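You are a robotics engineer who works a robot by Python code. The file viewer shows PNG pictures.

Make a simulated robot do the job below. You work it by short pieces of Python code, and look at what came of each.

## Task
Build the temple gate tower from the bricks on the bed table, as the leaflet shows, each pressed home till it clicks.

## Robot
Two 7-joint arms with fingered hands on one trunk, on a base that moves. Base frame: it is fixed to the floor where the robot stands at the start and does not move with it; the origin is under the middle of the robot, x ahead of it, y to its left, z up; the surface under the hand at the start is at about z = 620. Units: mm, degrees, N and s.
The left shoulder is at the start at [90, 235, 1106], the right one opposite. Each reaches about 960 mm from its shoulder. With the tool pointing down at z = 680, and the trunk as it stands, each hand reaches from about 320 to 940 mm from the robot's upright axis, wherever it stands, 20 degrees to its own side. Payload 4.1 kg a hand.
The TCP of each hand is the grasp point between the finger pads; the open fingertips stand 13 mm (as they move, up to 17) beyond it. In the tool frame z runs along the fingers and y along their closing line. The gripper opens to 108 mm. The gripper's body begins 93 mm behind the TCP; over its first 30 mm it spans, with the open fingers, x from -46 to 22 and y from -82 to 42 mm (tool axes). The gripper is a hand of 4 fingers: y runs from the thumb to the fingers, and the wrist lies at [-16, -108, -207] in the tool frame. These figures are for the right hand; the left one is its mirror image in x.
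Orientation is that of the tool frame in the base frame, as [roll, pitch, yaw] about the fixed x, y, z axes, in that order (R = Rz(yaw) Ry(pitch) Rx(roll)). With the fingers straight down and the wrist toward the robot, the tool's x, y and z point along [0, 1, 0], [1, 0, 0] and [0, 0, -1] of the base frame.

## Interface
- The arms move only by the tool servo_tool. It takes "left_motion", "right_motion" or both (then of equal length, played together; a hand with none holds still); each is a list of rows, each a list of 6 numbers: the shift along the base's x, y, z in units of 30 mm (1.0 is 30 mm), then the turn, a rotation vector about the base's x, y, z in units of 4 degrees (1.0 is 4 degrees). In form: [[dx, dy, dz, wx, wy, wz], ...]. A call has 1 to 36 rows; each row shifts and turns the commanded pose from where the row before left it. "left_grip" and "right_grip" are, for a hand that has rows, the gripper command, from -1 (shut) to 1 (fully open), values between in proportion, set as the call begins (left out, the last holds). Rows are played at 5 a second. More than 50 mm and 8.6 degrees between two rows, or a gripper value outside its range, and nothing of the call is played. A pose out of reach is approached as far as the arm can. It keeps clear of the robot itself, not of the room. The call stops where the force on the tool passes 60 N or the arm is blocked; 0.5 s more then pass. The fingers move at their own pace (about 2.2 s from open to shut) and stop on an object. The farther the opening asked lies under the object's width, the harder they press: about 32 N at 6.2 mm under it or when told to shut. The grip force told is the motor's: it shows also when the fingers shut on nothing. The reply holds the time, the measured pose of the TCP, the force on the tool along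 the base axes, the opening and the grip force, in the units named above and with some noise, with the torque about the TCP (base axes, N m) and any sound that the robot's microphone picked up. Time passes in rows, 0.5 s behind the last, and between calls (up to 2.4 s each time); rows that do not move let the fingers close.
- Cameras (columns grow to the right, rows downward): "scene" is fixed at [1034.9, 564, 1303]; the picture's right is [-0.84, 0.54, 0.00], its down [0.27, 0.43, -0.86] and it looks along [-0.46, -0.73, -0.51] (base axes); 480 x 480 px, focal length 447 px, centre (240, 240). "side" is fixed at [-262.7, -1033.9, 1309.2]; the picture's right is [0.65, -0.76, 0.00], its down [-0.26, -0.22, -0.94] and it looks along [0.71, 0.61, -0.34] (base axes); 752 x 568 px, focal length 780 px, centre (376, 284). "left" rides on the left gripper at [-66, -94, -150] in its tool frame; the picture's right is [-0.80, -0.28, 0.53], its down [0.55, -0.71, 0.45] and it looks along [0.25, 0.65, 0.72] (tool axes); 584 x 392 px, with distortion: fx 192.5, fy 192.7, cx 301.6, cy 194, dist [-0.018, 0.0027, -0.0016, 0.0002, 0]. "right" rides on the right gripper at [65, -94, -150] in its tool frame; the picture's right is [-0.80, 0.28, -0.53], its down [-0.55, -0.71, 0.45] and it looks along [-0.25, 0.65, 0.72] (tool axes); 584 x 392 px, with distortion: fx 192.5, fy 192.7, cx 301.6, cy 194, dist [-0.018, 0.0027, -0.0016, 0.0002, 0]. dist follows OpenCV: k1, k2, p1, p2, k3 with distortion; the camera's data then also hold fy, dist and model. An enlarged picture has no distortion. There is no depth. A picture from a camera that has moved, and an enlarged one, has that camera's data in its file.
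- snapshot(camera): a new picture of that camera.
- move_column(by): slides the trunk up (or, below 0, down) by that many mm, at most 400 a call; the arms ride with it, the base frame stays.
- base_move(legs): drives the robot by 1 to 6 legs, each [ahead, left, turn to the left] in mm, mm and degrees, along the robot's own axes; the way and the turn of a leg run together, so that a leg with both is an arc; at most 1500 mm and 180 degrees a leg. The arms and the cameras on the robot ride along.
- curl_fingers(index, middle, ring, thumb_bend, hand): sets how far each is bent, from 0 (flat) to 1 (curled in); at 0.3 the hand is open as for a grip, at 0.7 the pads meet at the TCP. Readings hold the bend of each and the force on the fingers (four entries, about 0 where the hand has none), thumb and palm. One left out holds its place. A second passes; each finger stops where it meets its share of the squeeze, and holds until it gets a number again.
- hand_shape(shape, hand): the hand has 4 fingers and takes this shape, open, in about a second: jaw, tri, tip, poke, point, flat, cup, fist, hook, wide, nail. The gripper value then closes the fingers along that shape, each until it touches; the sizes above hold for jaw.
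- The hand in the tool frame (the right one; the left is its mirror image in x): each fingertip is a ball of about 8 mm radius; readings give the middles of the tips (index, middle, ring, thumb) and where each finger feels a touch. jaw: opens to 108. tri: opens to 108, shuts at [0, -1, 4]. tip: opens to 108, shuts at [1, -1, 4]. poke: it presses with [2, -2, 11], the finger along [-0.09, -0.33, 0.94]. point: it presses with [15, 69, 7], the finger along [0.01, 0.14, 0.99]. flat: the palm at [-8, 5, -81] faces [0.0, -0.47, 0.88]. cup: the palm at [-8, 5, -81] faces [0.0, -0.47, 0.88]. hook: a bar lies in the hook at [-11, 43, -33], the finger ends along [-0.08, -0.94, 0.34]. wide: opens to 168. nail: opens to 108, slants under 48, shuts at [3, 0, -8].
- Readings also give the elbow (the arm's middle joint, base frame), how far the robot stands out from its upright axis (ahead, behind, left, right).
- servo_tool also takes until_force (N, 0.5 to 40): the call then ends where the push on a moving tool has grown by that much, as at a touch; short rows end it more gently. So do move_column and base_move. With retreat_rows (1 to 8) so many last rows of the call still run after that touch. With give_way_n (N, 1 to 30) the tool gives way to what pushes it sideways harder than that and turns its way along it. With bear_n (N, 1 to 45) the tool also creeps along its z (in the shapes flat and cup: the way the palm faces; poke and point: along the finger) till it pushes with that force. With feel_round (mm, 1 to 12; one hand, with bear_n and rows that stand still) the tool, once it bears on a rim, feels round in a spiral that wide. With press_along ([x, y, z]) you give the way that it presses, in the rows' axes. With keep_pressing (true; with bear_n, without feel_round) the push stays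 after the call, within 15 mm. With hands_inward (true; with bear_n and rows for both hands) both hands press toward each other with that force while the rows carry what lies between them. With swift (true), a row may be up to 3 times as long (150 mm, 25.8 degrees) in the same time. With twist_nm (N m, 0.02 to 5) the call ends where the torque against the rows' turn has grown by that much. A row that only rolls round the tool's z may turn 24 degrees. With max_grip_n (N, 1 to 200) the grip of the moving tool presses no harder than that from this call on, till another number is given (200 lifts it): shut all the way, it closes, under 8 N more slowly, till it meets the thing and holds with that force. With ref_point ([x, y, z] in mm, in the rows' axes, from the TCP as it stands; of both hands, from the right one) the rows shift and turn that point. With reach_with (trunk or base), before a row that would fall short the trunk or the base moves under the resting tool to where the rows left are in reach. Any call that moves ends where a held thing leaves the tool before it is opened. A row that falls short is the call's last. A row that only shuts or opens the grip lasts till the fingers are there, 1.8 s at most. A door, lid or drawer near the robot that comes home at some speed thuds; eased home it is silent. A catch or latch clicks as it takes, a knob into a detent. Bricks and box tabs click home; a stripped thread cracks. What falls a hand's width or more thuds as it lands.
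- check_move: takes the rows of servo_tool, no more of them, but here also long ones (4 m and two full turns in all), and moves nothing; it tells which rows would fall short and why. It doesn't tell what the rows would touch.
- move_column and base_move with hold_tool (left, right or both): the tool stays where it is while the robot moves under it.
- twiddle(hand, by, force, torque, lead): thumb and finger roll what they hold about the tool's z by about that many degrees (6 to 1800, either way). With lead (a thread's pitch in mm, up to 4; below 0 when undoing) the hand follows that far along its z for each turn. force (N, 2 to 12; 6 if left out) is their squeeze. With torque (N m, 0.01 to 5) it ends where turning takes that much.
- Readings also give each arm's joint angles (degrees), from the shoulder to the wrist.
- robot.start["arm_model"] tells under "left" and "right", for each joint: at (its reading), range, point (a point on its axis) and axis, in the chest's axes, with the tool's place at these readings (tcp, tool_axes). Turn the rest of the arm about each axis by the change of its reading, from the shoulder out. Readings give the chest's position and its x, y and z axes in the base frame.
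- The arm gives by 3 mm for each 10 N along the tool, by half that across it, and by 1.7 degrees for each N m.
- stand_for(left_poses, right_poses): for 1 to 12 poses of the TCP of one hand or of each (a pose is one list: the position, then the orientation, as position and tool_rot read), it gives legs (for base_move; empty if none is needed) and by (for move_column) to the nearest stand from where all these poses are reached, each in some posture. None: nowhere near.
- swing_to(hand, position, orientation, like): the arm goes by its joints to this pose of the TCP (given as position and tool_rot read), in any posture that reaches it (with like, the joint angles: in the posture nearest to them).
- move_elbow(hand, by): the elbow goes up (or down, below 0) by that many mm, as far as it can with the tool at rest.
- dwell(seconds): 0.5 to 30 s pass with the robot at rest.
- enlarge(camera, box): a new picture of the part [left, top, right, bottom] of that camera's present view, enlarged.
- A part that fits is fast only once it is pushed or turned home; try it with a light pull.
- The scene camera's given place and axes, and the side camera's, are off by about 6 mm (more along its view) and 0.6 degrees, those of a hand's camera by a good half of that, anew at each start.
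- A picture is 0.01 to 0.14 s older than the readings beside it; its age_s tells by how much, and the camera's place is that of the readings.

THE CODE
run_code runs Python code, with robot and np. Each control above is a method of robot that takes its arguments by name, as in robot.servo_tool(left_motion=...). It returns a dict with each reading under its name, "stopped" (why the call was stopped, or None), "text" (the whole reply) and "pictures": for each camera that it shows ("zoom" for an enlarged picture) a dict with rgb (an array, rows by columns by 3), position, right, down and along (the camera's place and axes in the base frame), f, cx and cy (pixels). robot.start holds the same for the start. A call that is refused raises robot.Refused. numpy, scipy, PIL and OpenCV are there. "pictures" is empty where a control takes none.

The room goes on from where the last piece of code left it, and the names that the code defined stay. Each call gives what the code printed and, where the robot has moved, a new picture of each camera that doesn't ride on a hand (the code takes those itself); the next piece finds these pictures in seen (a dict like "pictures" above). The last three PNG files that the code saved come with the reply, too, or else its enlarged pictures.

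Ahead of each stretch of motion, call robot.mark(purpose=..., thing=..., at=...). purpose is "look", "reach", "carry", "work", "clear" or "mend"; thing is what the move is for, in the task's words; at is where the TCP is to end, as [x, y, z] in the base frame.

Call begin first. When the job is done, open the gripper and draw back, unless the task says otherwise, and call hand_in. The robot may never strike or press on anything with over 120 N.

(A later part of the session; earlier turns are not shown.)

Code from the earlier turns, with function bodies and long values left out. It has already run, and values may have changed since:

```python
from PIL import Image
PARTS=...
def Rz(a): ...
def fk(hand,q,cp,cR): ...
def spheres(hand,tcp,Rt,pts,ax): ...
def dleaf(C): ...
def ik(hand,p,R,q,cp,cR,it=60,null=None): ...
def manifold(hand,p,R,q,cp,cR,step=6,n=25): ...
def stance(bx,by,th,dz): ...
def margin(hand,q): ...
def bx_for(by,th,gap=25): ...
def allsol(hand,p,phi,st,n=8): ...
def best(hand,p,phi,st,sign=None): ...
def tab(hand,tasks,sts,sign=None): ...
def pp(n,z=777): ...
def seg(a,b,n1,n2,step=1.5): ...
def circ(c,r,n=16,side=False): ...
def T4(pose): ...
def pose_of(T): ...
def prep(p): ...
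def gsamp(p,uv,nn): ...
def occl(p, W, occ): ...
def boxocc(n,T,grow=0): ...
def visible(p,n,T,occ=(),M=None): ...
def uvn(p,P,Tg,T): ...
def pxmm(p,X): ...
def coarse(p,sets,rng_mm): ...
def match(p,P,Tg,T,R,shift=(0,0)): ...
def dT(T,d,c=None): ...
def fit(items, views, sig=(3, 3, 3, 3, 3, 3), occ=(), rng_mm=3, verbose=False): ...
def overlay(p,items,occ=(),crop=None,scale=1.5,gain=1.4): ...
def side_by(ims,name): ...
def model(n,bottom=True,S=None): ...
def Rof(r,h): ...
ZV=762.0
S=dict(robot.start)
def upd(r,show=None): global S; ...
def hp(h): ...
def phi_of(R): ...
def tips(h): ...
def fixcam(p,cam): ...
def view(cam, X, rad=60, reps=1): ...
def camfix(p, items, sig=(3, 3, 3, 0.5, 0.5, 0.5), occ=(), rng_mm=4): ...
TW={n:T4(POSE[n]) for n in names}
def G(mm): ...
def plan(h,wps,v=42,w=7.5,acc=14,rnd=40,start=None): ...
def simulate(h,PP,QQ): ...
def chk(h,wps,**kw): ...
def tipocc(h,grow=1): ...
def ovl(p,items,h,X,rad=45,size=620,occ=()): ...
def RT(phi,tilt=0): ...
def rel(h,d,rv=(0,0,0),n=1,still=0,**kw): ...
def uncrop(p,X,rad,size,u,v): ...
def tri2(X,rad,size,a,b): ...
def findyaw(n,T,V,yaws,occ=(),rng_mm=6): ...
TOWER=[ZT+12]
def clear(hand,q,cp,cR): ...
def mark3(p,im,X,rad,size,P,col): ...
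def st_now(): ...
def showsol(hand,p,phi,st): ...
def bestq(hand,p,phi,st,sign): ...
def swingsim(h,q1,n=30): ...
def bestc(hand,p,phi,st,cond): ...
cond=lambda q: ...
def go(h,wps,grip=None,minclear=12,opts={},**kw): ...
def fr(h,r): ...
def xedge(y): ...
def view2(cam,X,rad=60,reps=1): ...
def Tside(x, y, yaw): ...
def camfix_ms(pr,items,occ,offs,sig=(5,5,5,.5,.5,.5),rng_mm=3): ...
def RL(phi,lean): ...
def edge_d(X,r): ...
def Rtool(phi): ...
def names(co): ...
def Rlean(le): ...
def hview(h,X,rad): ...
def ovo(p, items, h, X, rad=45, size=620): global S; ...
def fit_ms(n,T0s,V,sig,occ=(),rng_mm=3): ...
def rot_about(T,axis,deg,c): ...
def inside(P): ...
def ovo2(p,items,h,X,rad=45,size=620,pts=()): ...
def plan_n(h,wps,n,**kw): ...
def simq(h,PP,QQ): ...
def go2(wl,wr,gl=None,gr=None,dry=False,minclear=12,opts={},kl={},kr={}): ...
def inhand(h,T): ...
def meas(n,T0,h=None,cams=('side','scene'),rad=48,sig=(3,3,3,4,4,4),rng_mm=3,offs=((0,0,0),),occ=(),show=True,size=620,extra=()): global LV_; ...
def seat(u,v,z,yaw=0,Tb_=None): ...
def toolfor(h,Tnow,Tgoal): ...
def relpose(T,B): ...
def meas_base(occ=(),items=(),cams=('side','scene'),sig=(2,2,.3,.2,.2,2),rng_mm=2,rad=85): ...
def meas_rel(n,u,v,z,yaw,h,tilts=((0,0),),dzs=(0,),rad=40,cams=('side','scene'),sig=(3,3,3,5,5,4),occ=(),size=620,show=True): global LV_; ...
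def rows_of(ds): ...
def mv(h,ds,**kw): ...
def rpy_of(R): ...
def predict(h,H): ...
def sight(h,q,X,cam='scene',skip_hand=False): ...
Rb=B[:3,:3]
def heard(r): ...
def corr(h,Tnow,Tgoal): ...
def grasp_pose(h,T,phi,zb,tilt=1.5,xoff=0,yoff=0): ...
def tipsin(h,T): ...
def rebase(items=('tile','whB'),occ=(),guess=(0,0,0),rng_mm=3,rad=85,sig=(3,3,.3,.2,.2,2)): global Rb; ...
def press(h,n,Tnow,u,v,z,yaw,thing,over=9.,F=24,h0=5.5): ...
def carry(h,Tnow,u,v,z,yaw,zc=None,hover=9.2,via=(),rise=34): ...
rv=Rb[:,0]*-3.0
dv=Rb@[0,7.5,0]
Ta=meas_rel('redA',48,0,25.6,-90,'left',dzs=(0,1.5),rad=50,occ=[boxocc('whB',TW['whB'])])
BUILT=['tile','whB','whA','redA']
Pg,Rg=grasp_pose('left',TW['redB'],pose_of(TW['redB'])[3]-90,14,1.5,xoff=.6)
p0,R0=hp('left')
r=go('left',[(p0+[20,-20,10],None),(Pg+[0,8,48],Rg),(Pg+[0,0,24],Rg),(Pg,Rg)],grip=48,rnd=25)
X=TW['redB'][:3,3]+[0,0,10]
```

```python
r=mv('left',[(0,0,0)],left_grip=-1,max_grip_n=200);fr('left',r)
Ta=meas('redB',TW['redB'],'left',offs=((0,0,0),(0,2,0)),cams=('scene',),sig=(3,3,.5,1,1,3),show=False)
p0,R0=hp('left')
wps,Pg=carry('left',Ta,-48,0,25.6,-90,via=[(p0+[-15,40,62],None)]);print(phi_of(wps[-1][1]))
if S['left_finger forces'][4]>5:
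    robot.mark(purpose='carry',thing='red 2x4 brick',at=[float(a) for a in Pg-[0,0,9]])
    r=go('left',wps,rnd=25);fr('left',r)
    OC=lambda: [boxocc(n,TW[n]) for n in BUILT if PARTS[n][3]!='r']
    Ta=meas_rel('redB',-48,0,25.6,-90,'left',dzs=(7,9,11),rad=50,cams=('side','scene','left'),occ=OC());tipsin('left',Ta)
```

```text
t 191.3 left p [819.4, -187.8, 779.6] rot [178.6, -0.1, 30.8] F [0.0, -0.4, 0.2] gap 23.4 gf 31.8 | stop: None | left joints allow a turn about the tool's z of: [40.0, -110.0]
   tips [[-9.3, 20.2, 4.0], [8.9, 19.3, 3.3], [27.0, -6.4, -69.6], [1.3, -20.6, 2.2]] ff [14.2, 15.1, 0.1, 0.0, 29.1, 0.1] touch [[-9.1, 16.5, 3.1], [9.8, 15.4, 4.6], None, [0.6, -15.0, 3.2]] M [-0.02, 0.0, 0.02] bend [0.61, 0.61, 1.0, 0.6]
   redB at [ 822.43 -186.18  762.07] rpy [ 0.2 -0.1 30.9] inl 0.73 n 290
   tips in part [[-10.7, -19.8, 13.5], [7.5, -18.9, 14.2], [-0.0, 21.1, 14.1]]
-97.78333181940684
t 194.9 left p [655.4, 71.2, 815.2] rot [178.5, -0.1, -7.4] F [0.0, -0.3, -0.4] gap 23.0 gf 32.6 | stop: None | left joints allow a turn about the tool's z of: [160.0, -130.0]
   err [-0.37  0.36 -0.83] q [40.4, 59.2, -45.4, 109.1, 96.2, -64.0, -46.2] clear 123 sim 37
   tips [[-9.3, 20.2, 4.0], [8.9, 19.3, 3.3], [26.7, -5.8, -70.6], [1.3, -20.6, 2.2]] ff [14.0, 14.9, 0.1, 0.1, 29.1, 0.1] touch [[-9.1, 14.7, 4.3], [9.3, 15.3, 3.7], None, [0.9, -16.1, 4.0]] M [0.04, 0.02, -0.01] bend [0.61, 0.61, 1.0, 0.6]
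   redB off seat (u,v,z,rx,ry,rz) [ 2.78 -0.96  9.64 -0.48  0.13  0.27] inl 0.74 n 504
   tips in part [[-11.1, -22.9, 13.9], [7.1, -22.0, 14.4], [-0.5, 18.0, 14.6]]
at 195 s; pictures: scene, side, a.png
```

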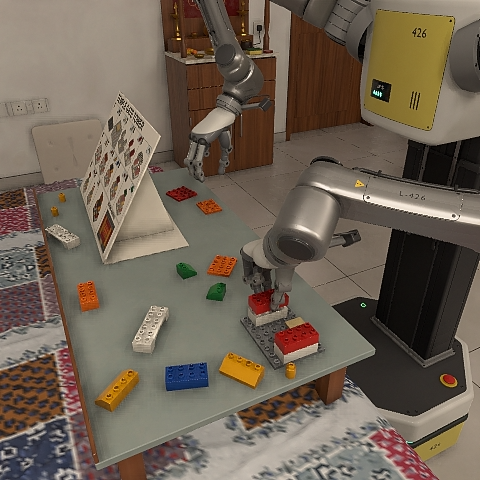

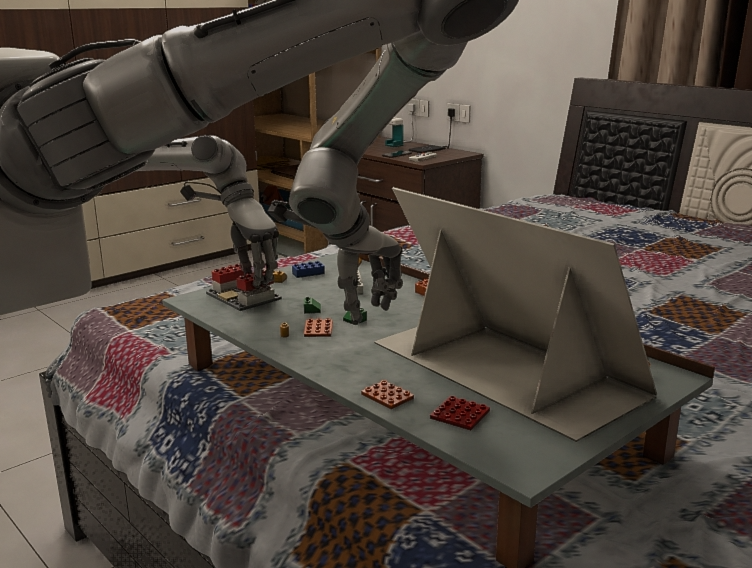

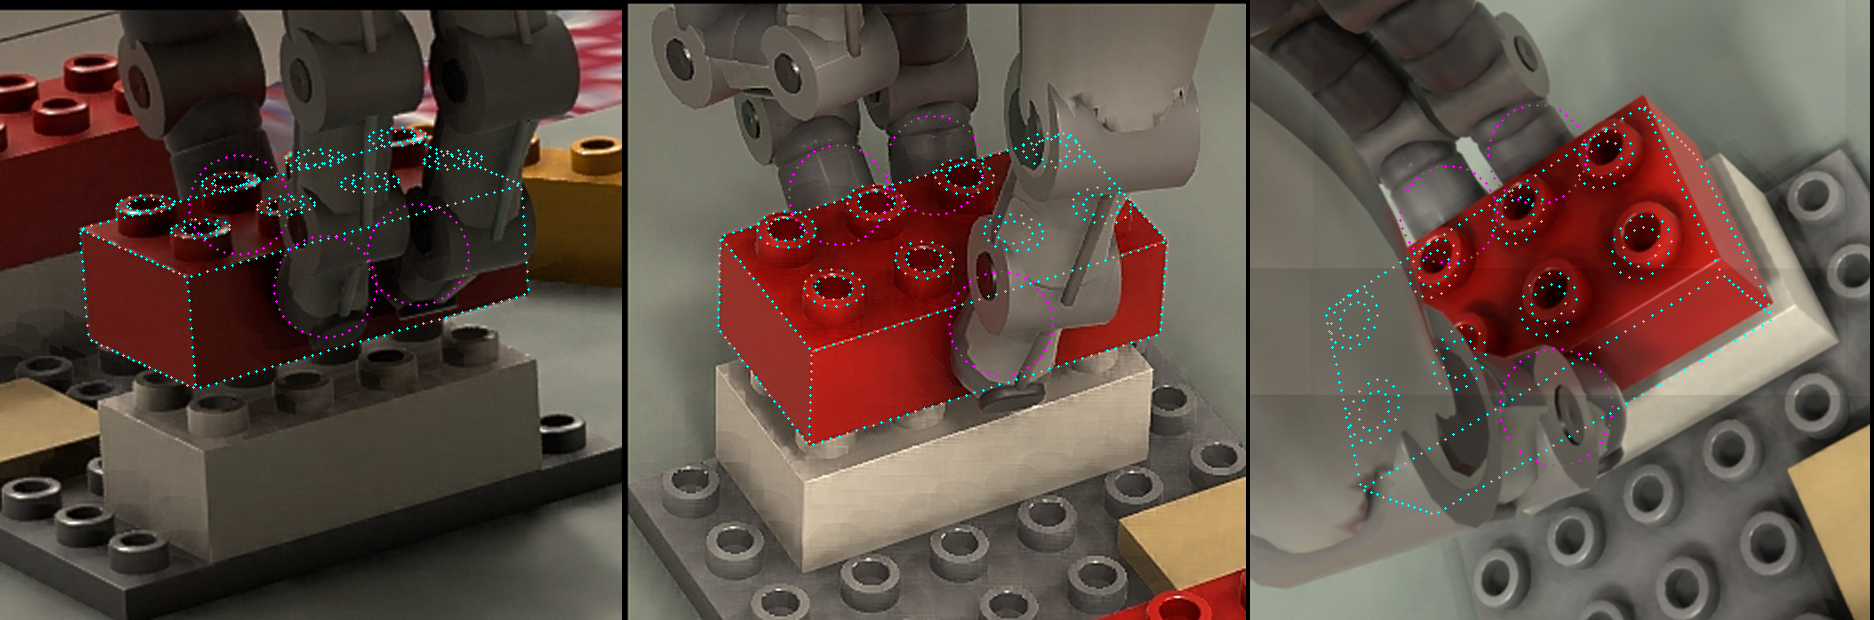

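```python
r=press('left','redB',Ta,-48,0,25.6,-90,'red 2x4 brick',over=15,F=38)
Ta=meas_rel('redB',-48,0,25.6,-90,'left',dzs=(0,2,3.5),rad=50,occ=OC());tipsin('left',Ta)
```

```text
t 196.6 left p [653.9, 68.6, 803.0] rot [178.5, 0.0, -8.0] F [-4.9, 3.0, 27.0] gap 24.6 gf 31.6 | stop: None | left joints allow a turn about the tool's z of: [160.0, -130.0] heard: click
   tips [[-9.2, 18.4, 4.5], [8.9, 19.0, 3.6], [26.7, -5.8, -70.6], [1.4, -22.1, 1.9]] ff [16.1, 17.9, 0.0, 0.0, 36.1, 0.1] touch [[-8.8, 14.4, 4.1], [9.1, 14.5, 2.9], None, [1.7, -16.3, 2.5]] M [0.02, 0.03, 0.03] bend [0.62, 0.62, 1.0, 0.58]
   ['heard: click']
   redB off seat (u,v,z,rx,ry,rz) [-0.62 -0.52 -0.05  0.03  0.02 -0.08] inl 0.75 n 470
   tips in part [[-11.9, -20.4, 10.8], [6.2, -21.1, 11.7], [-1.1, 20.1, 12.3]]
at 197 s; pictures: scene, side, a.png
```

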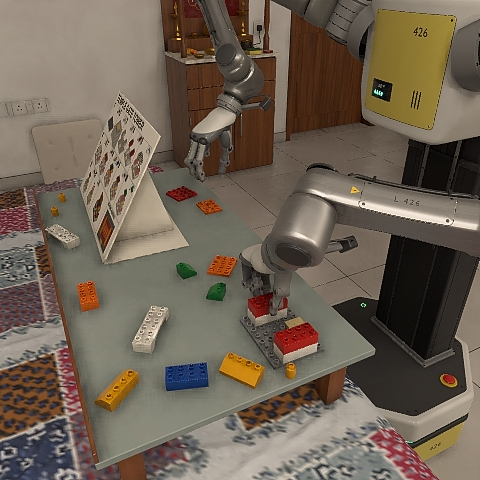

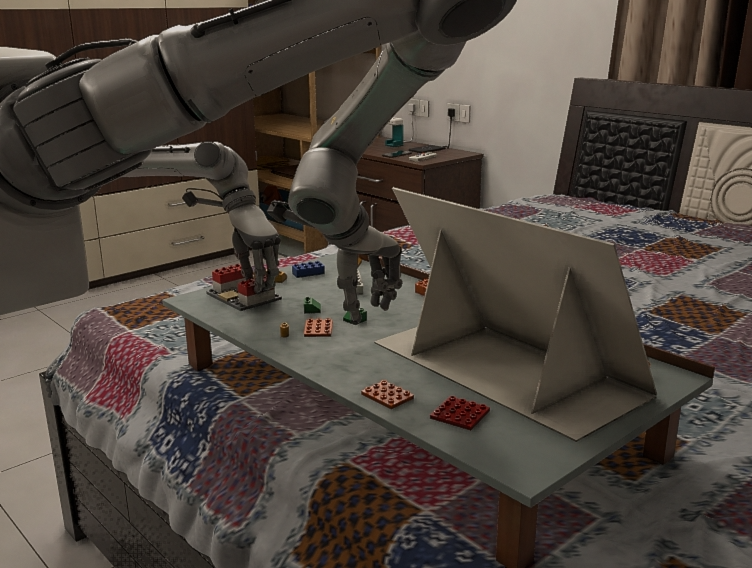

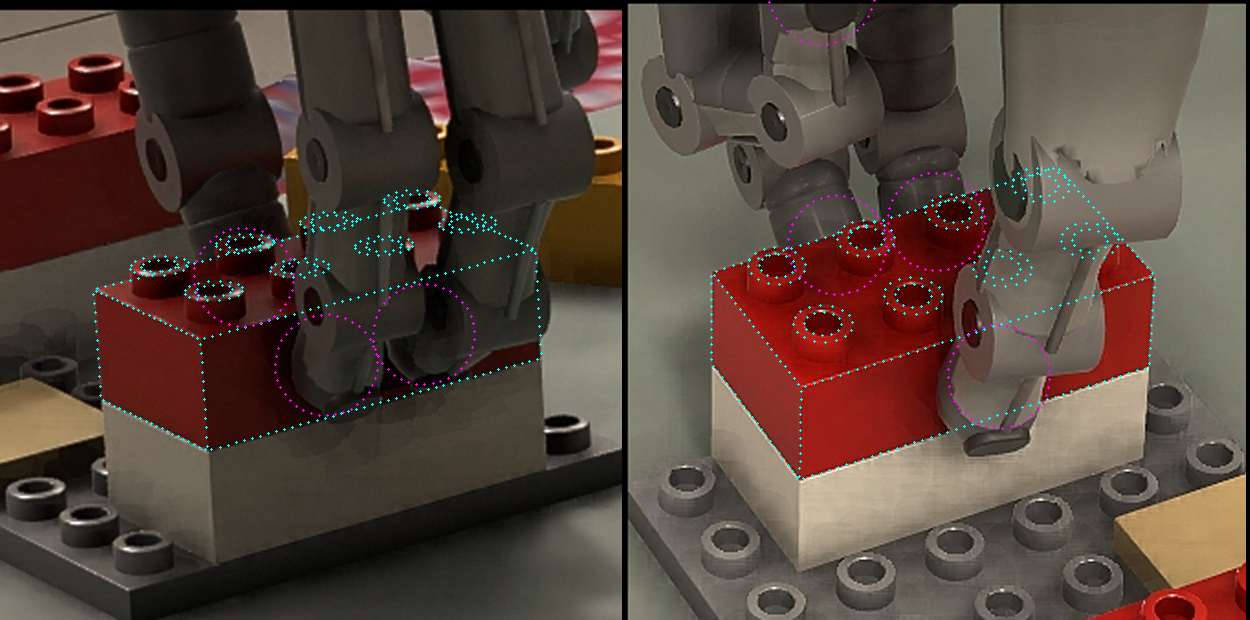

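```python
TW['redB']=seat(-48,0,25.6,-90);BUILT.append('redB')
robot.mark(purpose='clear',thing='red 2x4 brick',at=[655,69,840])
r=mv('left',[(0,0,6.5),(0,0,6)])
r=mv('left',[(0,0,.3),(0,0,2),(0,0,14),(0,0,16),(0,0,6)],left_grip=G(46));fr('left',r)
Vs=rebase(items=tuple(BUILT),occ=tipocc('left'),rng_mm=3)
ims=[]
for n in('archA','archB'):
    X=TW[n][:3,3]+[0,0,10]
    for c_ in(('scene','side') if n=='archA' else ('scene',)):
        ims.append(ovl(view2(c_,X,62),[(n,TW[n])],None,X,62,620))
side_by(ims,'a.png')
```

```text
t 197.5 left p [653.9, 68.3, 803.9] rot [178.7, 0.2, -8.0] F [0.6, -0.7, 3.2] gap 23.2 gf 32.1 | stop: None | left joints allow a turn about the tool's z of: [160.0, -130.0]
t 199.9 left p [654.4, 70.4, 841.8] rot [178.8, 0.3, -8.0] F [0.8, 0.3, -0.1] gap 47.6 gf 0.0 | stop: None | left joints allow a turn about the tool's z of: [160.0, -130.0]
   tips [[-8.9, 30.5, 3.8], [9.7, 31.5, 3.8], [27.1, -8.0, -60.1], [3.1, -31.1, 3.3]] ff [0.0, 0.0, 0.0, 0.0, 0.0, 0.0] touch None M [0.0, 0.03, -0.01] bend [0.53, 0.53, 0.95, 0.52]
   base [664.54 119.36 762.06  82.16] d [ 0.19 -0.39 -0.01 -0.01  0.03 -0.16] inl 0.71 n 3797
at 200 s; pictures: scene, side, a.png
```

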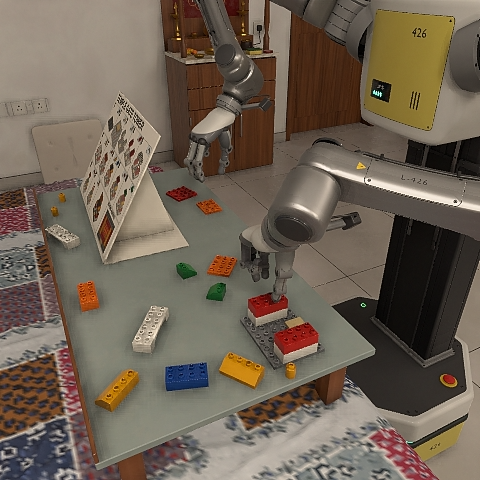

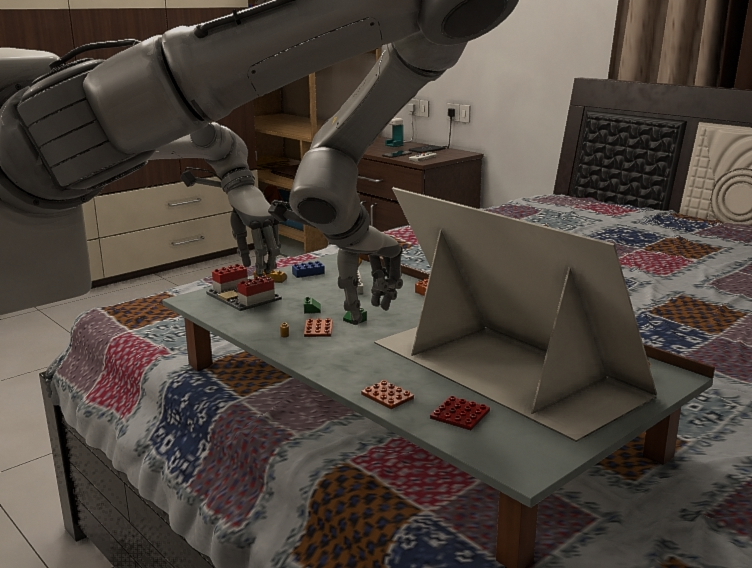

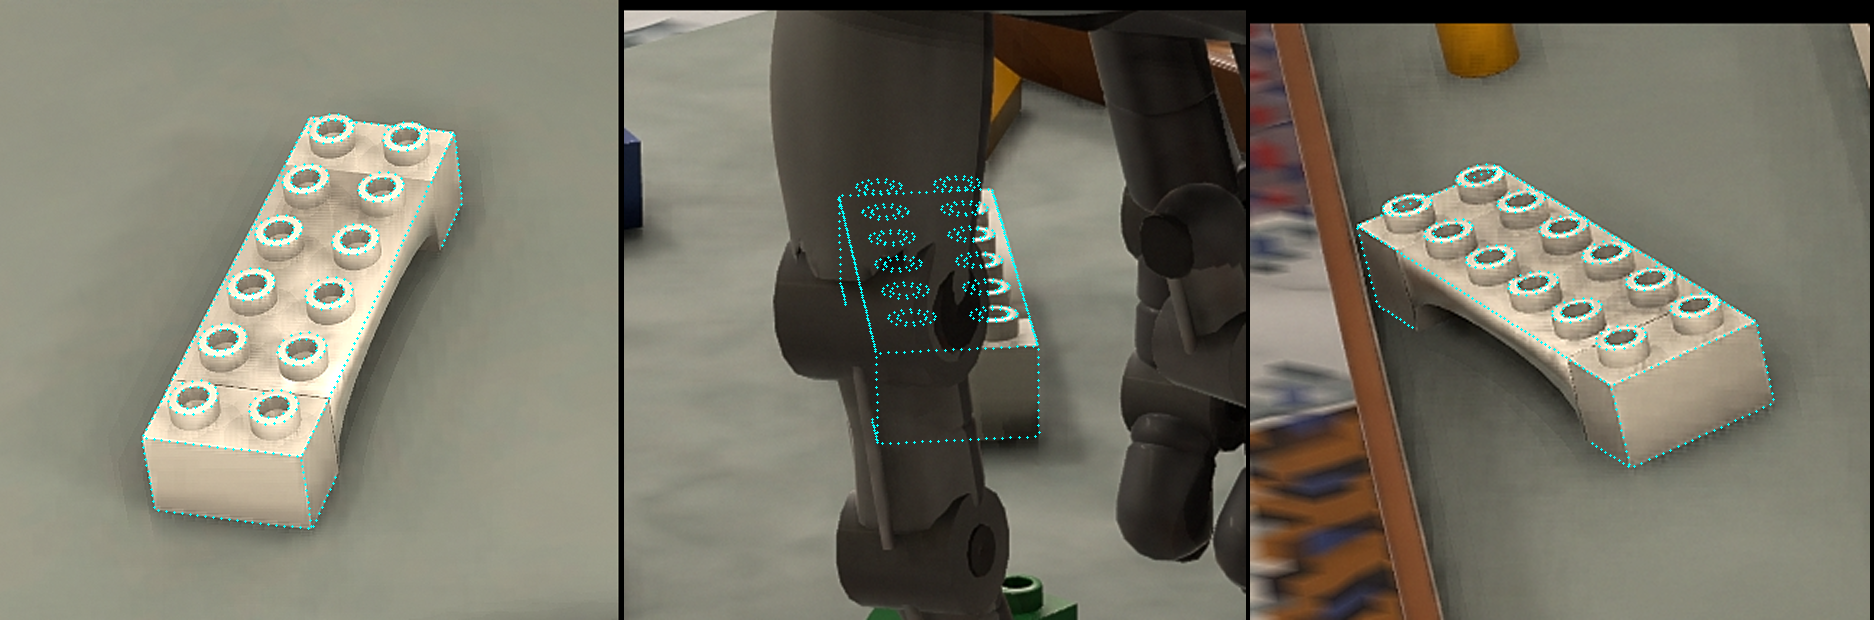

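```python
import time
t0=time.time()
def sols(h,p,phi,st,n=10):
    cp,cR=stance(*st);out=[]
    for M in allsol(h,p,phi,st,n=n):
        for q in M: out.append((q,clear(h,q,cp,cR),margin(h,q)))
    return out
def fam(q):
    s=q[4]+q[6];return 'N' if s>-70 else 'W'
def bestf(h,p,phi,st,n=10):
    o={}
    for q,c_,m_ in sols(h,p,phi,st,n):
        sc=min(c_,m_*4);k_=fam(q)+('+' if q[5]>0 else '-')
        if k_ not in o or sc>o[k_][0]: o[k_]=(round(sc),q.round().astype(int).tolist())
    return o
PB=TW['archB'][:3,3]+[0,0,19]
for by in(-300,-400):
    for th in(20,45):
        for dz in(80,160):
            st=(bx_for(by,th),by,th,dz);print(np.round(st),bestf('right',PB,106,st),'|',bestf('right',PB,-74,st))
print(time.time()-t0)
```

```text
[  22. -300.   20.   80.] {} | {'W+': (25, [79, 26, -139, 14, -63, 73, -80]), 'N-': (-25, [73, 34, -97, 45, 71, -83, 128])}
[  22. -300.   20.  160.] {} | {}
[  30. -300.   45.   80.] {'N+': (30, [56, 71, -138, 31, 27, 77, 48]), 'N-': (30, [54, 71, -85, 30, 156, -77, -108]), 'W-': (4, [57, 54, 108, 8, -39, -95, -117])} | {'W+': (62, [78, 71, -128, 57, -84, 65, -58]), 'N-': (6, [72, 76, -116, 82, 79, -71, 147]), 'N+': (13, [84, 22, 131, 80, 60, 38, -129])}
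[  30. -300.   45.  160.] {} | {'W+': (62, [47, 67, -72, 48, -117, 77, -61]), 'N-': (6, [77, 59, -145, 72, 96, -50, 149]), 'N+': (32, [76, 24, 136, 70, 55, 36, -119])}
[   9. -400.   20.   80.] {} | {}
[   9. -400.   20.  160.] {} | {}
[  17. -400.   45.   80.] {'N-': (21, [60, 62, -89, 24, 155, -75, -102]), 'W-': (12, [59, 49, 42, 5, 26, -90, -107]), 'N+': (-4, [66, 44, 142, 38, 104, 92, 42])} | {'W+': (62, [78, 59, -127, 45, -79, 71, -59]), 'N-': (5, [88, 54, -145, 70, 105, -60, 144])}
[  17. -400.   45.  160.] {} | {'W+': (62, [69, 50, -132, 32, -69, 65, -63]), 'N-': (5, [53, 56, -84, 58, 66, -83, 141]), 'N+': (36, [76, 22, 135, 54, 42, 47, -100])}
2.181196689605713
at 200 s; pictures: none, as the robot has not moved
```

```python
def bW(h,p,phi,st,key='W+'):
    o=bestf(h,p,phi,st,n=12);return o.get(key,(None,))[0]
TOWER[0]=ZV+69
tasks=[('archB',PB,-74),('r3',TW['r3'][:3,3]+[0,0,17],-70),('r4',TW['r4'][:3,3]+[0,0,17],-70),('r3b',TW['r3'][:3,3]+[0,0,17],-40),('r4b',TW['r4'][:3,3]+[0,0,17],-40),('T-98',seat(0,0,65)[:3,3],-98),('T-8',seat(56,24,65)[:3,3],-8),('orB',TW['orB'][:3,3]+[0,0,15],-96),('orA',TW['orA'][:3,3]+[0,0,15],-48)]
print(' '*24,' '.join('%6s'%t[0] for t in tasks))
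for by in(-76,-160,-240):
    for th in(30,45,60):
        for dz in(80,150):
            st=(bx_for(by,th),by,th,dz);print('%-24s'%np.round(st),' '.join('%6s'%bW('right',p_,f_,st) for _,p_,f_ in tasks))
st=st_now()
for ph in(47.4,-132.6): print(ph,bestf('left',TW['archA'][:3,3]+[0,0,19],ph,st))
for ph in(-98,82): print(ph,bestf('left',seat(0,-16,65)[:3,3],ph,st))
```

```text
archB     r3     r4    r3b    r4b   T-98    T-8    orB    orA
[ 59. -76.  30.  80.]        62     64     43     35     14     95    127     64     99
[ 59. -76.  30. 150.]        62     64     43     35     14     99    127     64    105
[ 59. -76.  45.  80.]        62     64     43     35     14     92    127     63     94
[ 59. -76.  45. 150.]        62     64     43     35     14    114    127     64    108
[ 51. -76.  60.  80.]        62     64     43     19    -15    109    127     56     72
[ 51. -76.  60. 150.]        62     64     42     32   None    114    127     56    102
[  48. -160.   30.   80.]     62     64     43     35     14     53    127     49    101
[  48. -160.   30.  150.]     62     64     43     35     14   None    127     56    108
[  48. -160.   45.   80.]     62     64     43     35     14     87    127     53    105
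[  48. -160.   45.  150.]     62     64     43     35     14     95    127     59    106
[  40. -160.   60.   80.]     62     64     43     35     14     94    127     51    102
[  40. -160.   60.  150.]     62     65     43     35     14    109    127     64    108
[  38. -240.   30.   80.]     62     64     43     35     14   None    123     45    103
[  38. -240.   30.  150.]     62     64     43     35     14   None    101     45    108
[  38. -240.   45.   80.]     62     64     43     35     14     47    127     39    100
[  38. -240.   45.  150.]     62     64     43     35     14   None    127     38    105
[  29. -240.   60.   80.]     62     65     43     35     14   None    127     44    104
[  29. -240.   60.  150.]     62     64     43     35     14     93    127     53    108
47.4 {'N-': (112, [72, 28, -90, 73, 49, -85, 123]), 'W+': (111, [73, 27, -75, 53, -135, 83, -79])}
-132.6 {}
-98 {'N-': (114, [32, 48, -23, 102, 89, -86, -52]), 'N+': (114, [34, 48, -25, 78, -89, 85, 106])}
82 {'N-': (20, [69, 51, -86, 113, 66, -109, 167]), 'N+': (11, [31, -20, 21, 112, 112, 108, -133]), 'W+': (114, [91, 46, -112, 90, -99, 86, -28])}
at 200 s; pictures: none, as the robot has not moved
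```

```python
tl=[('yelA',TW['yelA'][:3,3]+[0,0,17],-64),('yelB',TW['yelB'][:3,3]+[0,0,17],30),('blue',TW['blue'][:3,3]+[0,0,17],-25),('grA',TW['grA'][:3,3]+[0,0,17],45),('grB',TW['grB'][:3,3]+[0,0,17],-91),('orBr',TW['orBr'][:3,3]+[0,0,17],-10),('r1',TW['r1'][:3,3]+[0,0,17],-8),('r2',TW['r2'][:3,3]+[0,0,17],-8),('orA',TW['orA'][:3,3]+[0,0,12],-48),('T',seat(0,0,90)[:3,3],-8)]
print(' '*24,' '.join('%6s'%t[0] for t in tasks),'|',' '.join('%5s'%t[0] for t in tl))
for by in(-76,-20,-130):
    for th in(-7,5,12,20,28):
        st=(min(bx_for(by,th),90),by,th,80);print('%-24s'%np.round(st),' '.join('%6s'%bW('right',p_,f_,st) for _,p_,f_ in tasks),'|',' '.join('%5s'%bW('left',p_,f_,st,'N-') for _,p_,f_ in tl))
```

```text
archB     r3     r4    r3b    r4b   T-98    T-8    orB    orA |  yelA  yelB  blue   grA   grB  orBr    r1    r2   orA     T
[ 78. -76.  -7.  80.]      None   None      1      8     -1   None     31     63    108 |    85   110    91    83    77    37    72    78   105    63
[ 57. -76.   5.  80.]        23     23     25     25     11   None     93     64    108 |    85  None    91    89    77  None    72   110   105   105
[ 52. -76.  12.  80.]        46     39     33     35     14     28    127     64    108 |    85  None    91    89    77  None    72   110   105   131
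[ 51. -76.  20.  80.]        62     52     43     35     14     72    127     64    107 |    85  None    91    81  None  None    72   111   105   144
[ 57. -76.  28.  80.]        62     64     43     35     14     91    127     64     99 |  None  None  None    38  None  None    72   104    97   144
[ 85. -20.  -7.  80.]      None   None    -13     -8    -22   None     70     63    108 |    85   110    90    81    77    37    72    87   105    60
[ 65. -20.   5.  80.]        27      9      9     13    -10     60    127     63    108 |    85  None    91    89    77  None    72   110   105   104
[ 59. -20.  12.  80.]        45     30     20     21     -5     83    127     63    108 |    85  None    91    89    77  None    72   110   105   130
[ 58. -20.  20.  80.]        60     44     32     30     -1     91    127     63   None |    85  None    91    49  None  None    72   106   105   144
[ 64. -20.  28.  80.]        62     56     41     35      1    101    127     64    104 |    67  None  None  None  None  None    72    74    69   144
[  71. -130.   -7.   80.]   None   None     15     17     14   None   None     63    108 |    85   110    91    89    77    37    72    80   105    68
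[  50. -130.    5.   80.]     17     28     33     35     14   None     53     64    108 |    85  None    91    89    77  None    72   108   105   110
[  45. -130.   12.   80.]     42     46     43     35     14   None     94     64    108 |    85  None    91    89    77  None    72   110   105   135
[  44. -130.   20.   80.]     62     59     43     35     14   None    127     60    106 |    85  None  None    89    53  None    72   110   105   144
[  50. -130.   28.   80.]     62     64     43     35     14     68    127     58    102 |  None  None  None    66  None  None    72   110   105   144
at 200 s; pictures: none, as the robot has not moved
```

```python
TOWER[0]=ZV+49
Pg,Rg=grasp_pose('left',TW['archA'],pose_of(TW['archA'])[3]-90,17.0,1.8,xoff=.6)
p0,R0=hp('left')
robot.mark(purpose='reach',thing='white arch',at=[float(a) for a in Pg])
r=go('left',[(p0+[40,-15,4],None),(Pg+[0,0,44],Rg),(Pg,Rg)],grip=48,rnd=25);fr('left',r);tipsin('left',TW['archA'])
X=TW['archA'][:3,3]+[0,0,12]
side_by([ovo(p,[('archA',TW['archA'])],'left',X,55,620) for p in [view2('side',X,55),view2('scene',X,55),hview('left',X,55)]],'a.png')
```

```text
t 203.1 left p [845.5, -13.1, 782.3] rot [177.9, 0.2, 47.4] F [0.3, 0.0, -0.3] gap 48.3 gf 0.0 | stop: None | left joints allow a turn about the tool's z of: [60.0, -130.0]
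   err [-0.35  1.86  1.12] q [48.8, 37.4, -51.4, 82.5, 52.7, -51.2, 12.6] clear 114 sim 112
   tips [[-8.9, 30.8, 3.2], [10.7, 32.2, 4.3], [27.1, -8.0, -60.1], [2.8, -32.5, 3.4]] ff [0.0, 0.0, 0.0, 0.0, 0.0, 0.1] touch None M [0.02, -0.05, 0.01] bend [0.52, 0.52, 0.95, 0.51]
   tips in part [[-10.6, -32.3, 17.6], [8.9, -33.7, 16.5], [1.1, 31.0, 15.1]]
at 203 s; pictures: scene, side, a.png
```

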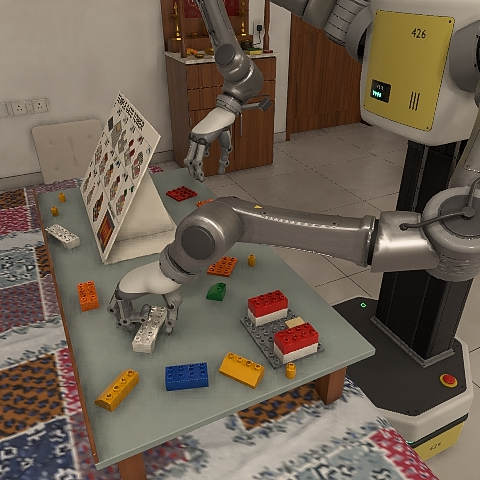

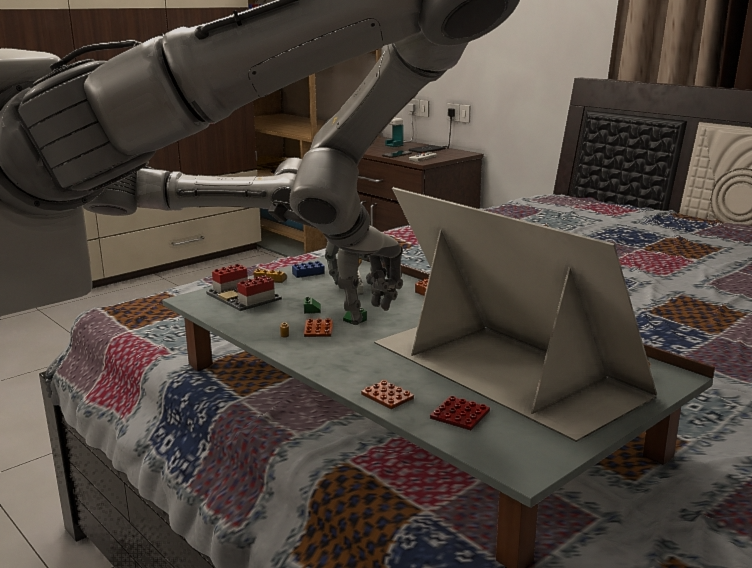

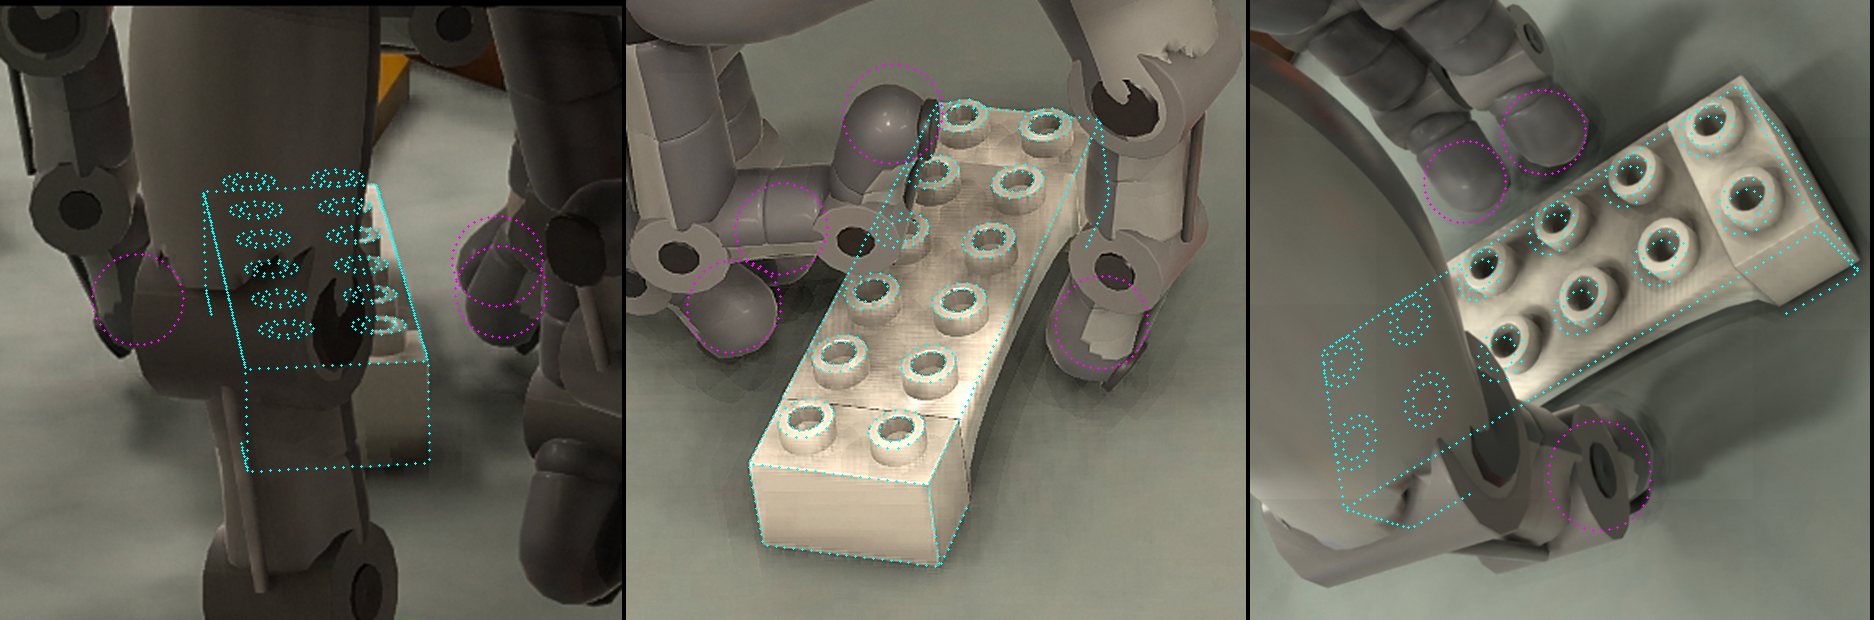

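```python
import inspect
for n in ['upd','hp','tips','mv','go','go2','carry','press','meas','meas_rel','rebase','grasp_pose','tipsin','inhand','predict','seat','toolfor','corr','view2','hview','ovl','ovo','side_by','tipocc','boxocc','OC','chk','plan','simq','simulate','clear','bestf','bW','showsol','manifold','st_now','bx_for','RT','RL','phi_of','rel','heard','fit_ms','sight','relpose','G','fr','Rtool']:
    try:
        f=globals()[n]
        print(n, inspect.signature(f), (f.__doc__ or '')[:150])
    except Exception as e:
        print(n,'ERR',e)
print(BUILT, TOWER)
print({k:np.round(pose_of(v),1) for k,v in TW.items()})
```

```text
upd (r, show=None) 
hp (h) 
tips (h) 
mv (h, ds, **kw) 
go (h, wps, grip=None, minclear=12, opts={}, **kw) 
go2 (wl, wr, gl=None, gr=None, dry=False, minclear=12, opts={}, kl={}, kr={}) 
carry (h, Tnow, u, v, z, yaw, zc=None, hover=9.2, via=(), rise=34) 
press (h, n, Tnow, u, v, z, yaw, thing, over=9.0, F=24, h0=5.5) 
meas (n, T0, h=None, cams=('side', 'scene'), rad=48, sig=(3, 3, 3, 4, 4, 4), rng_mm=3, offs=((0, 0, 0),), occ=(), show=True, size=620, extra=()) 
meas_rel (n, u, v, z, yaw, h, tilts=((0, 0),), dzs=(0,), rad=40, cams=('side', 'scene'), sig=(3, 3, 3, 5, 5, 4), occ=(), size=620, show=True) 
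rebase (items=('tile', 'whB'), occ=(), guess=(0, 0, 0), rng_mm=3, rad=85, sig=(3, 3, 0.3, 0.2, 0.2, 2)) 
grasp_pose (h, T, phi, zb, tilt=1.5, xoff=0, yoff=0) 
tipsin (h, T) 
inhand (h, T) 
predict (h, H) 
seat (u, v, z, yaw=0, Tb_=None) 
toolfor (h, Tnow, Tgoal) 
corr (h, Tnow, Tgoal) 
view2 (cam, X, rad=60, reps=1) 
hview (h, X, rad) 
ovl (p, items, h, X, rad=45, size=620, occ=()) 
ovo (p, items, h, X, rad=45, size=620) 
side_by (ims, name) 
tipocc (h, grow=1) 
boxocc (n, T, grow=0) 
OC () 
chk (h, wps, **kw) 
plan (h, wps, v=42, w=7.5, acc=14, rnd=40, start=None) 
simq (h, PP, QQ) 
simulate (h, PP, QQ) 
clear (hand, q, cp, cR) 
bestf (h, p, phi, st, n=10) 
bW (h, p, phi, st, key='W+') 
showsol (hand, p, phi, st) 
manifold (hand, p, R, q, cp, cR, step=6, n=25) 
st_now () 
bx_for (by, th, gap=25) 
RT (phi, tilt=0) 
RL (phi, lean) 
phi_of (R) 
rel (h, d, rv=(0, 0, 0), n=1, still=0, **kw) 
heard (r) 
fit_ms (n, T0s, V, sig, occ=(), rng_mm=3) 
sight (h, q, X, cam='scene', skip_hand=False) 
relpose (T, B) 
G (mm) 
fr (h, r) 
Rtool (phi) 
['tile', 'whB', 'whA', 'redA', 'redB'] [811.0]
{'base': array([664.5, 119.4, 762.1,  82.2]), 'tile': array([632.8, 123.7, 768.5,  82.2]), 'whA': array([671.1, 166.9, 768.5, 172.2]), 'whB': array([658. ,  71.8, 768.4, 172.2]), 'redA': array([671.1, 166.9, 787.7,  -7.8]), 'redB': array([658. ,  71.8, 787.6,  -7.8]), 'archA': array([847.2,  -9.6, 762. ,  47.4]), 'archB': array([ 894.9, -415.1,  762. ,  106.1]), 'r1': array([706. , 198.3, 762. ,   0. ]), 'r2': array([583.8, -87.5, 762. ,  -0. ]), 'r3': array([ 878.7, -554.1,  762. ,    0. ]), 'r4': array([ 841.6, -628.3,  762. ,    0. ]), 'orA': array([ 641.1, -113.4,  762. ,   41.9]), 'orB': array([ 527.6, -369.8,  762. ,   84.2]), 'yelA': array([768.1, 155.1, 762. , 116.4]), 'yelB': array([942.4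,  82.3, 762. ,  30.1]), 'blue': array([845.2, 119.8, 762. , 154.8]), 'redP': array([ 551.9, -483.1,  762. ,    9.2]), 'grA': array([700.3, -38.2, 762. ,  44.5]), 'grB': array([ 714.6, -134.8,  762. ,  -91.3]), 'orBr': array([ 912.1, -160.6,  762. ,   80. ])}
at 203 s; pictures: none, as the robot has not moved
```

```python
import types
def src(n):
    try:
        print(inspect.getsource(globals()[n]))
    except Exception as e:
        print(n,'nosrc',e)
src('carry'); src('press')
print(PARTS.keys())
print(type(PARTS['archA']))
```

```text
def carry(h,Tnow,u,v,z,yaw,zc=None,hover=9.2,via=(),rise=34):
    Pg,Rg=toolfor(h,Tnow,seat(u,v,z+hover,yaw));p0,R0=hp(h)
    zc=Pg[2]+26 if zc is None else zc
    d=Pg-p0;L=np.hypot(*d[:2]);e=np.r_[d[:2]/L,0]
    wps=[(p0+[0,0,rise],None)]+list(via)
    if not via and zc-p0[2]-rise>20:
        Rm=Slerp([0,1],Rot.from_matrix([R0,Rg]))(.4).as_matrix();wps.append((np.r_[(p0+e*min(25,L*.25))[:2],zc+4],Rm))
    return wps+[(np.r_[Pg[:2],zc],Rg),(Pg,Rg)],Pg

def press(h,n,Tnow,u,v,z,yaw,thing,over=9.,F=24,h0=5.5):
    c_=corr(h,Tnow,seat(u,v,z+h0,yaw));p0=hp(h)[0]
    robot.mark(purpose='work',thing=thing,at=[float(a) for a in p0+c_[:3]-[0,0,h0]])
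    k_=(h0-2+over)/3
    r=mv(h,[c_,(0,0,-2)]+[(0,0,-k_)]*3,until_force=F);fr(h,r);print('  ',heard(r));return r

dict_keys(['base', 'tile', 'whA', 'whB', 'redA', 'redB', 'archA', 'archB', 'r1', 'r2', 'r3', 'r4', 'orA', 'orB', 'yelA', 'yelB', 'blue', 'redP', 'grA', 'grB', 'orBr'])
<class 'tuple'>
at 203 s; pictures: none, as the robot has not moved
```

```python
print(PARTS)
r=robot.snapshot(camera='side');Image.fromarray(r['pictures']['side']['rgb']).resize((1128,852),Image.LANCZOS).save('b.png')
r=robot.snapshot(camera='scene');Image.fromarray(r['pictures']['scene']['rgb']).resize((960,960),Image.LANCZOS).save('c.png')
U=meas('archA',TW['archA'],'left',sig=(2,2,.3,.3,.3,3))
print(S['left_position'],S['left_opening'] if 'left_opening' in S else [k for k in S if k.startswith('left')])
```

```text
{'base': (8, 6, 6.4, 'b'), 'tile': (2, 2, 6.4, 't'), 'whA': (4, 2, 19.2, 'b'), 'whB': (4, 2, 19.2, 'b'), 'redA': (4, 2, 19.2, 'b'), 'redB': (4, 2, 19.2, 'b'), 'archA': (6, 2, 19.2, 'b'), 'archB': (6, 2, 19.2, 'b'), 'r1': (1, 1, 19.2, 'r'), 'r2': (1, 1, 19.2, 'r'), 'r3': (1, 1, 19.2, 'r'), 'r4': (1, 1, 19.2, 'r'), 'orA': (4, 3, 6.4, 'b'), 'orB': (4, 3, 6.4, 'b'), 'yelA': (4, 2, 19.2, 's'), 'yelB': (4, 2, 19.2, 's'), 'blue': (4, 2, 19.2, 'b'), 'redP': (4, 4, 6.4, 'b'), 'grA': (2, 2, 19.2, 's'), 'grB': (2, 2, 19.2, 's'), 'orBr': (4, 2, 19.2, 'b')}
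   archA at [847.28  -9.67 761.96] rpy [-0.2  0.  47.4] inl 0.48 n 688
   tips in part [[-10.6, -32.3, 17.6], [9.0, -33.7, 16.5], [1.1, 31.0, 15.2]]
[845.5, -13.1, 782.3] ['left_position', 'left_tool_rot', 'left_ft_force', 'left_moment', 'left_finger_gap', 'left_grip_force', 'left_shape', 'left_bend', 'left_finger forces', 'left_fingertips', 'left_joint angles', 'left_elbow', "left joints allow a turn about the tool's z of", 'left_mean force', 'left_touch']
at 203 s; pictures: b.png, c.png, a.png
```

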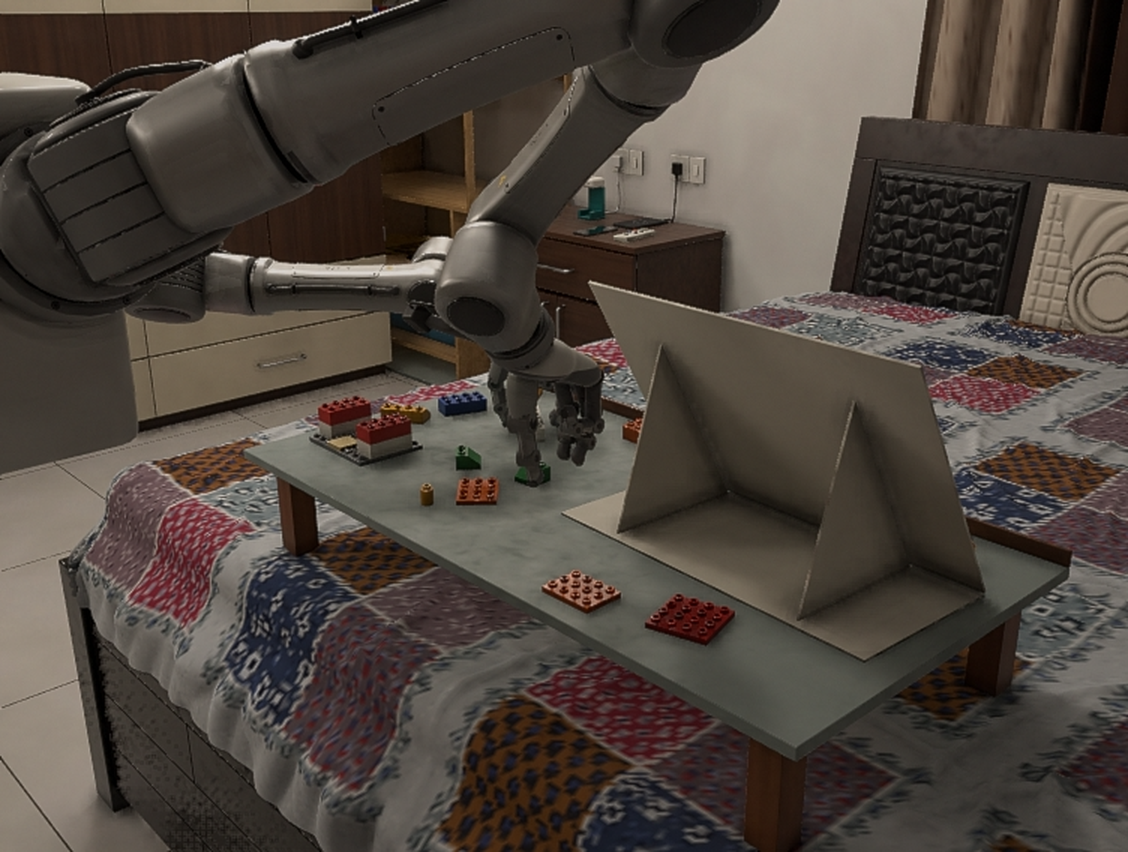

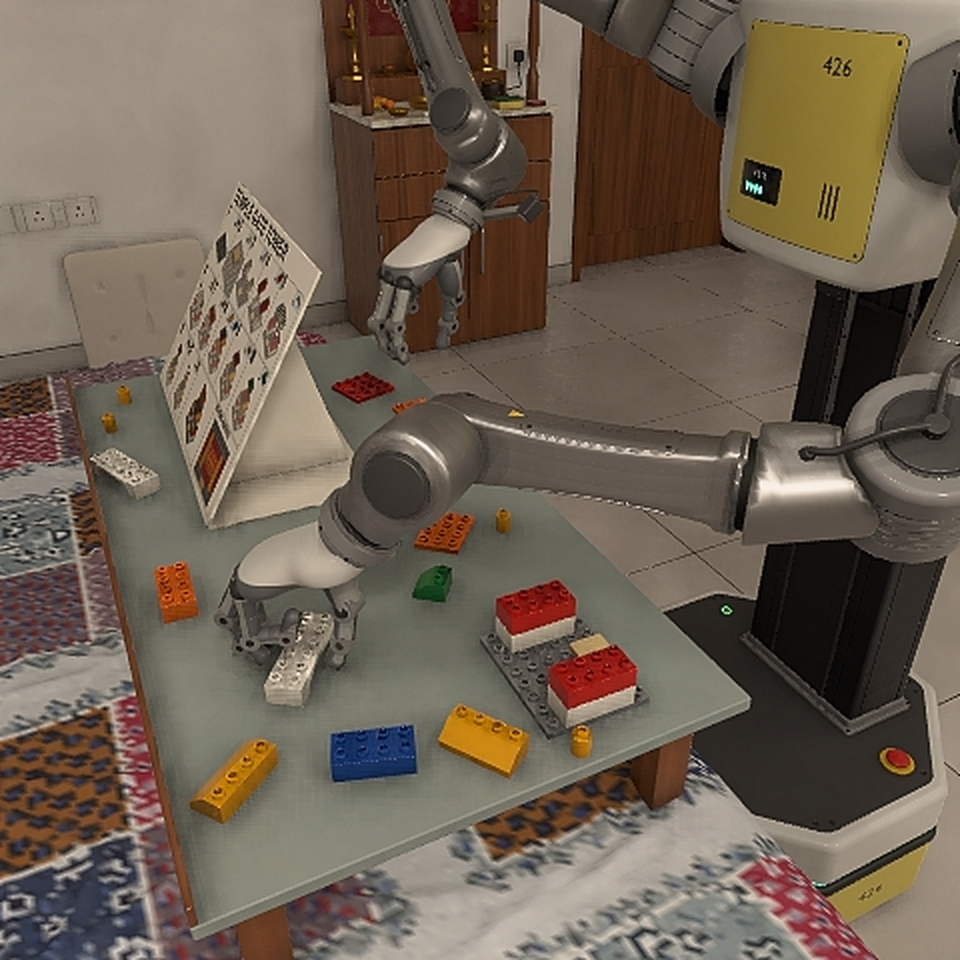

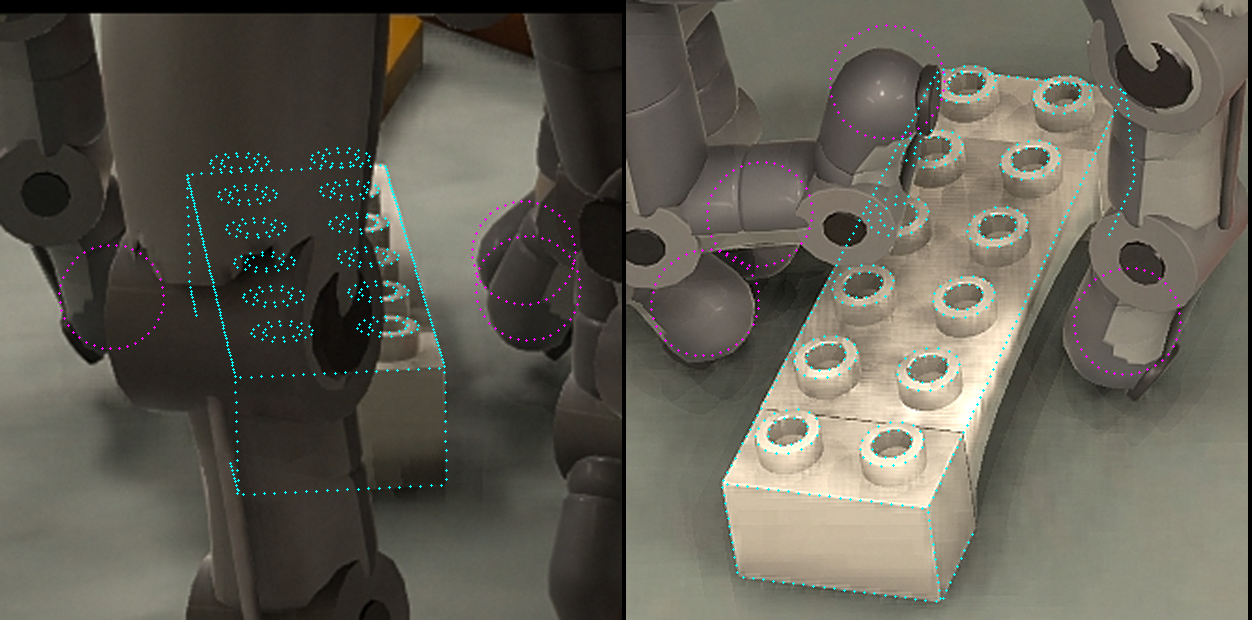

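```python
print(S['left_fingertips'])
robot.mark(purpose='reach',thing='white arch',at=[845.5,-13.1,783.])
r=mv('left',[(0,0,0.7)],left_grip=-1,max_grip_n=24);fr('left',r)
U=meas('archA',TW['archA'],'left',sig=(2,2,1,3,3,3))
```

```text
[[-8.9, 30.8, 3.2], [10.7, 32.2, 4.3], [27.1, -8.0, -60.1], [2.8, -32.5, 3.4]]
t 204.6 left p [845.9, -13.8, 784.0] rot [177.9, 0.2, 47.4] F [-0.5, 0.1, 0.7] gap 29.3 gf 23.7 | stop: None | left joints allow a turn about the tool's z of: [60.0, -130.0]
   tips [[-9.1, 19.1, 3.9], [10.3, 19.2, 3.1], [27.1, -8.0, -60.1], [1.5, -23.8, 2.6]] ff [4.1, 3.3, 0.1, 0.1, 7.3, 0.0] touch [[-9.2, 12.8, 4.2], [9.4, 13.9, 3.9], None, [1.1, -17.8, 3.8]] M [0.0, -0.01, 0.0] bend [0.62, 0.62, 0.95, 0.57]
   archA at [845.94  -9.28 761.94] rpy [-0.2  0.1 47.2] inl 0.46 n 533
   tips in part [[-10.4, -22.6, 18.2], [9.0, -22.7, 19.0], [0.1, 20.3, 18.0]]
at 205 s; pictures: scene, side, a.png
```

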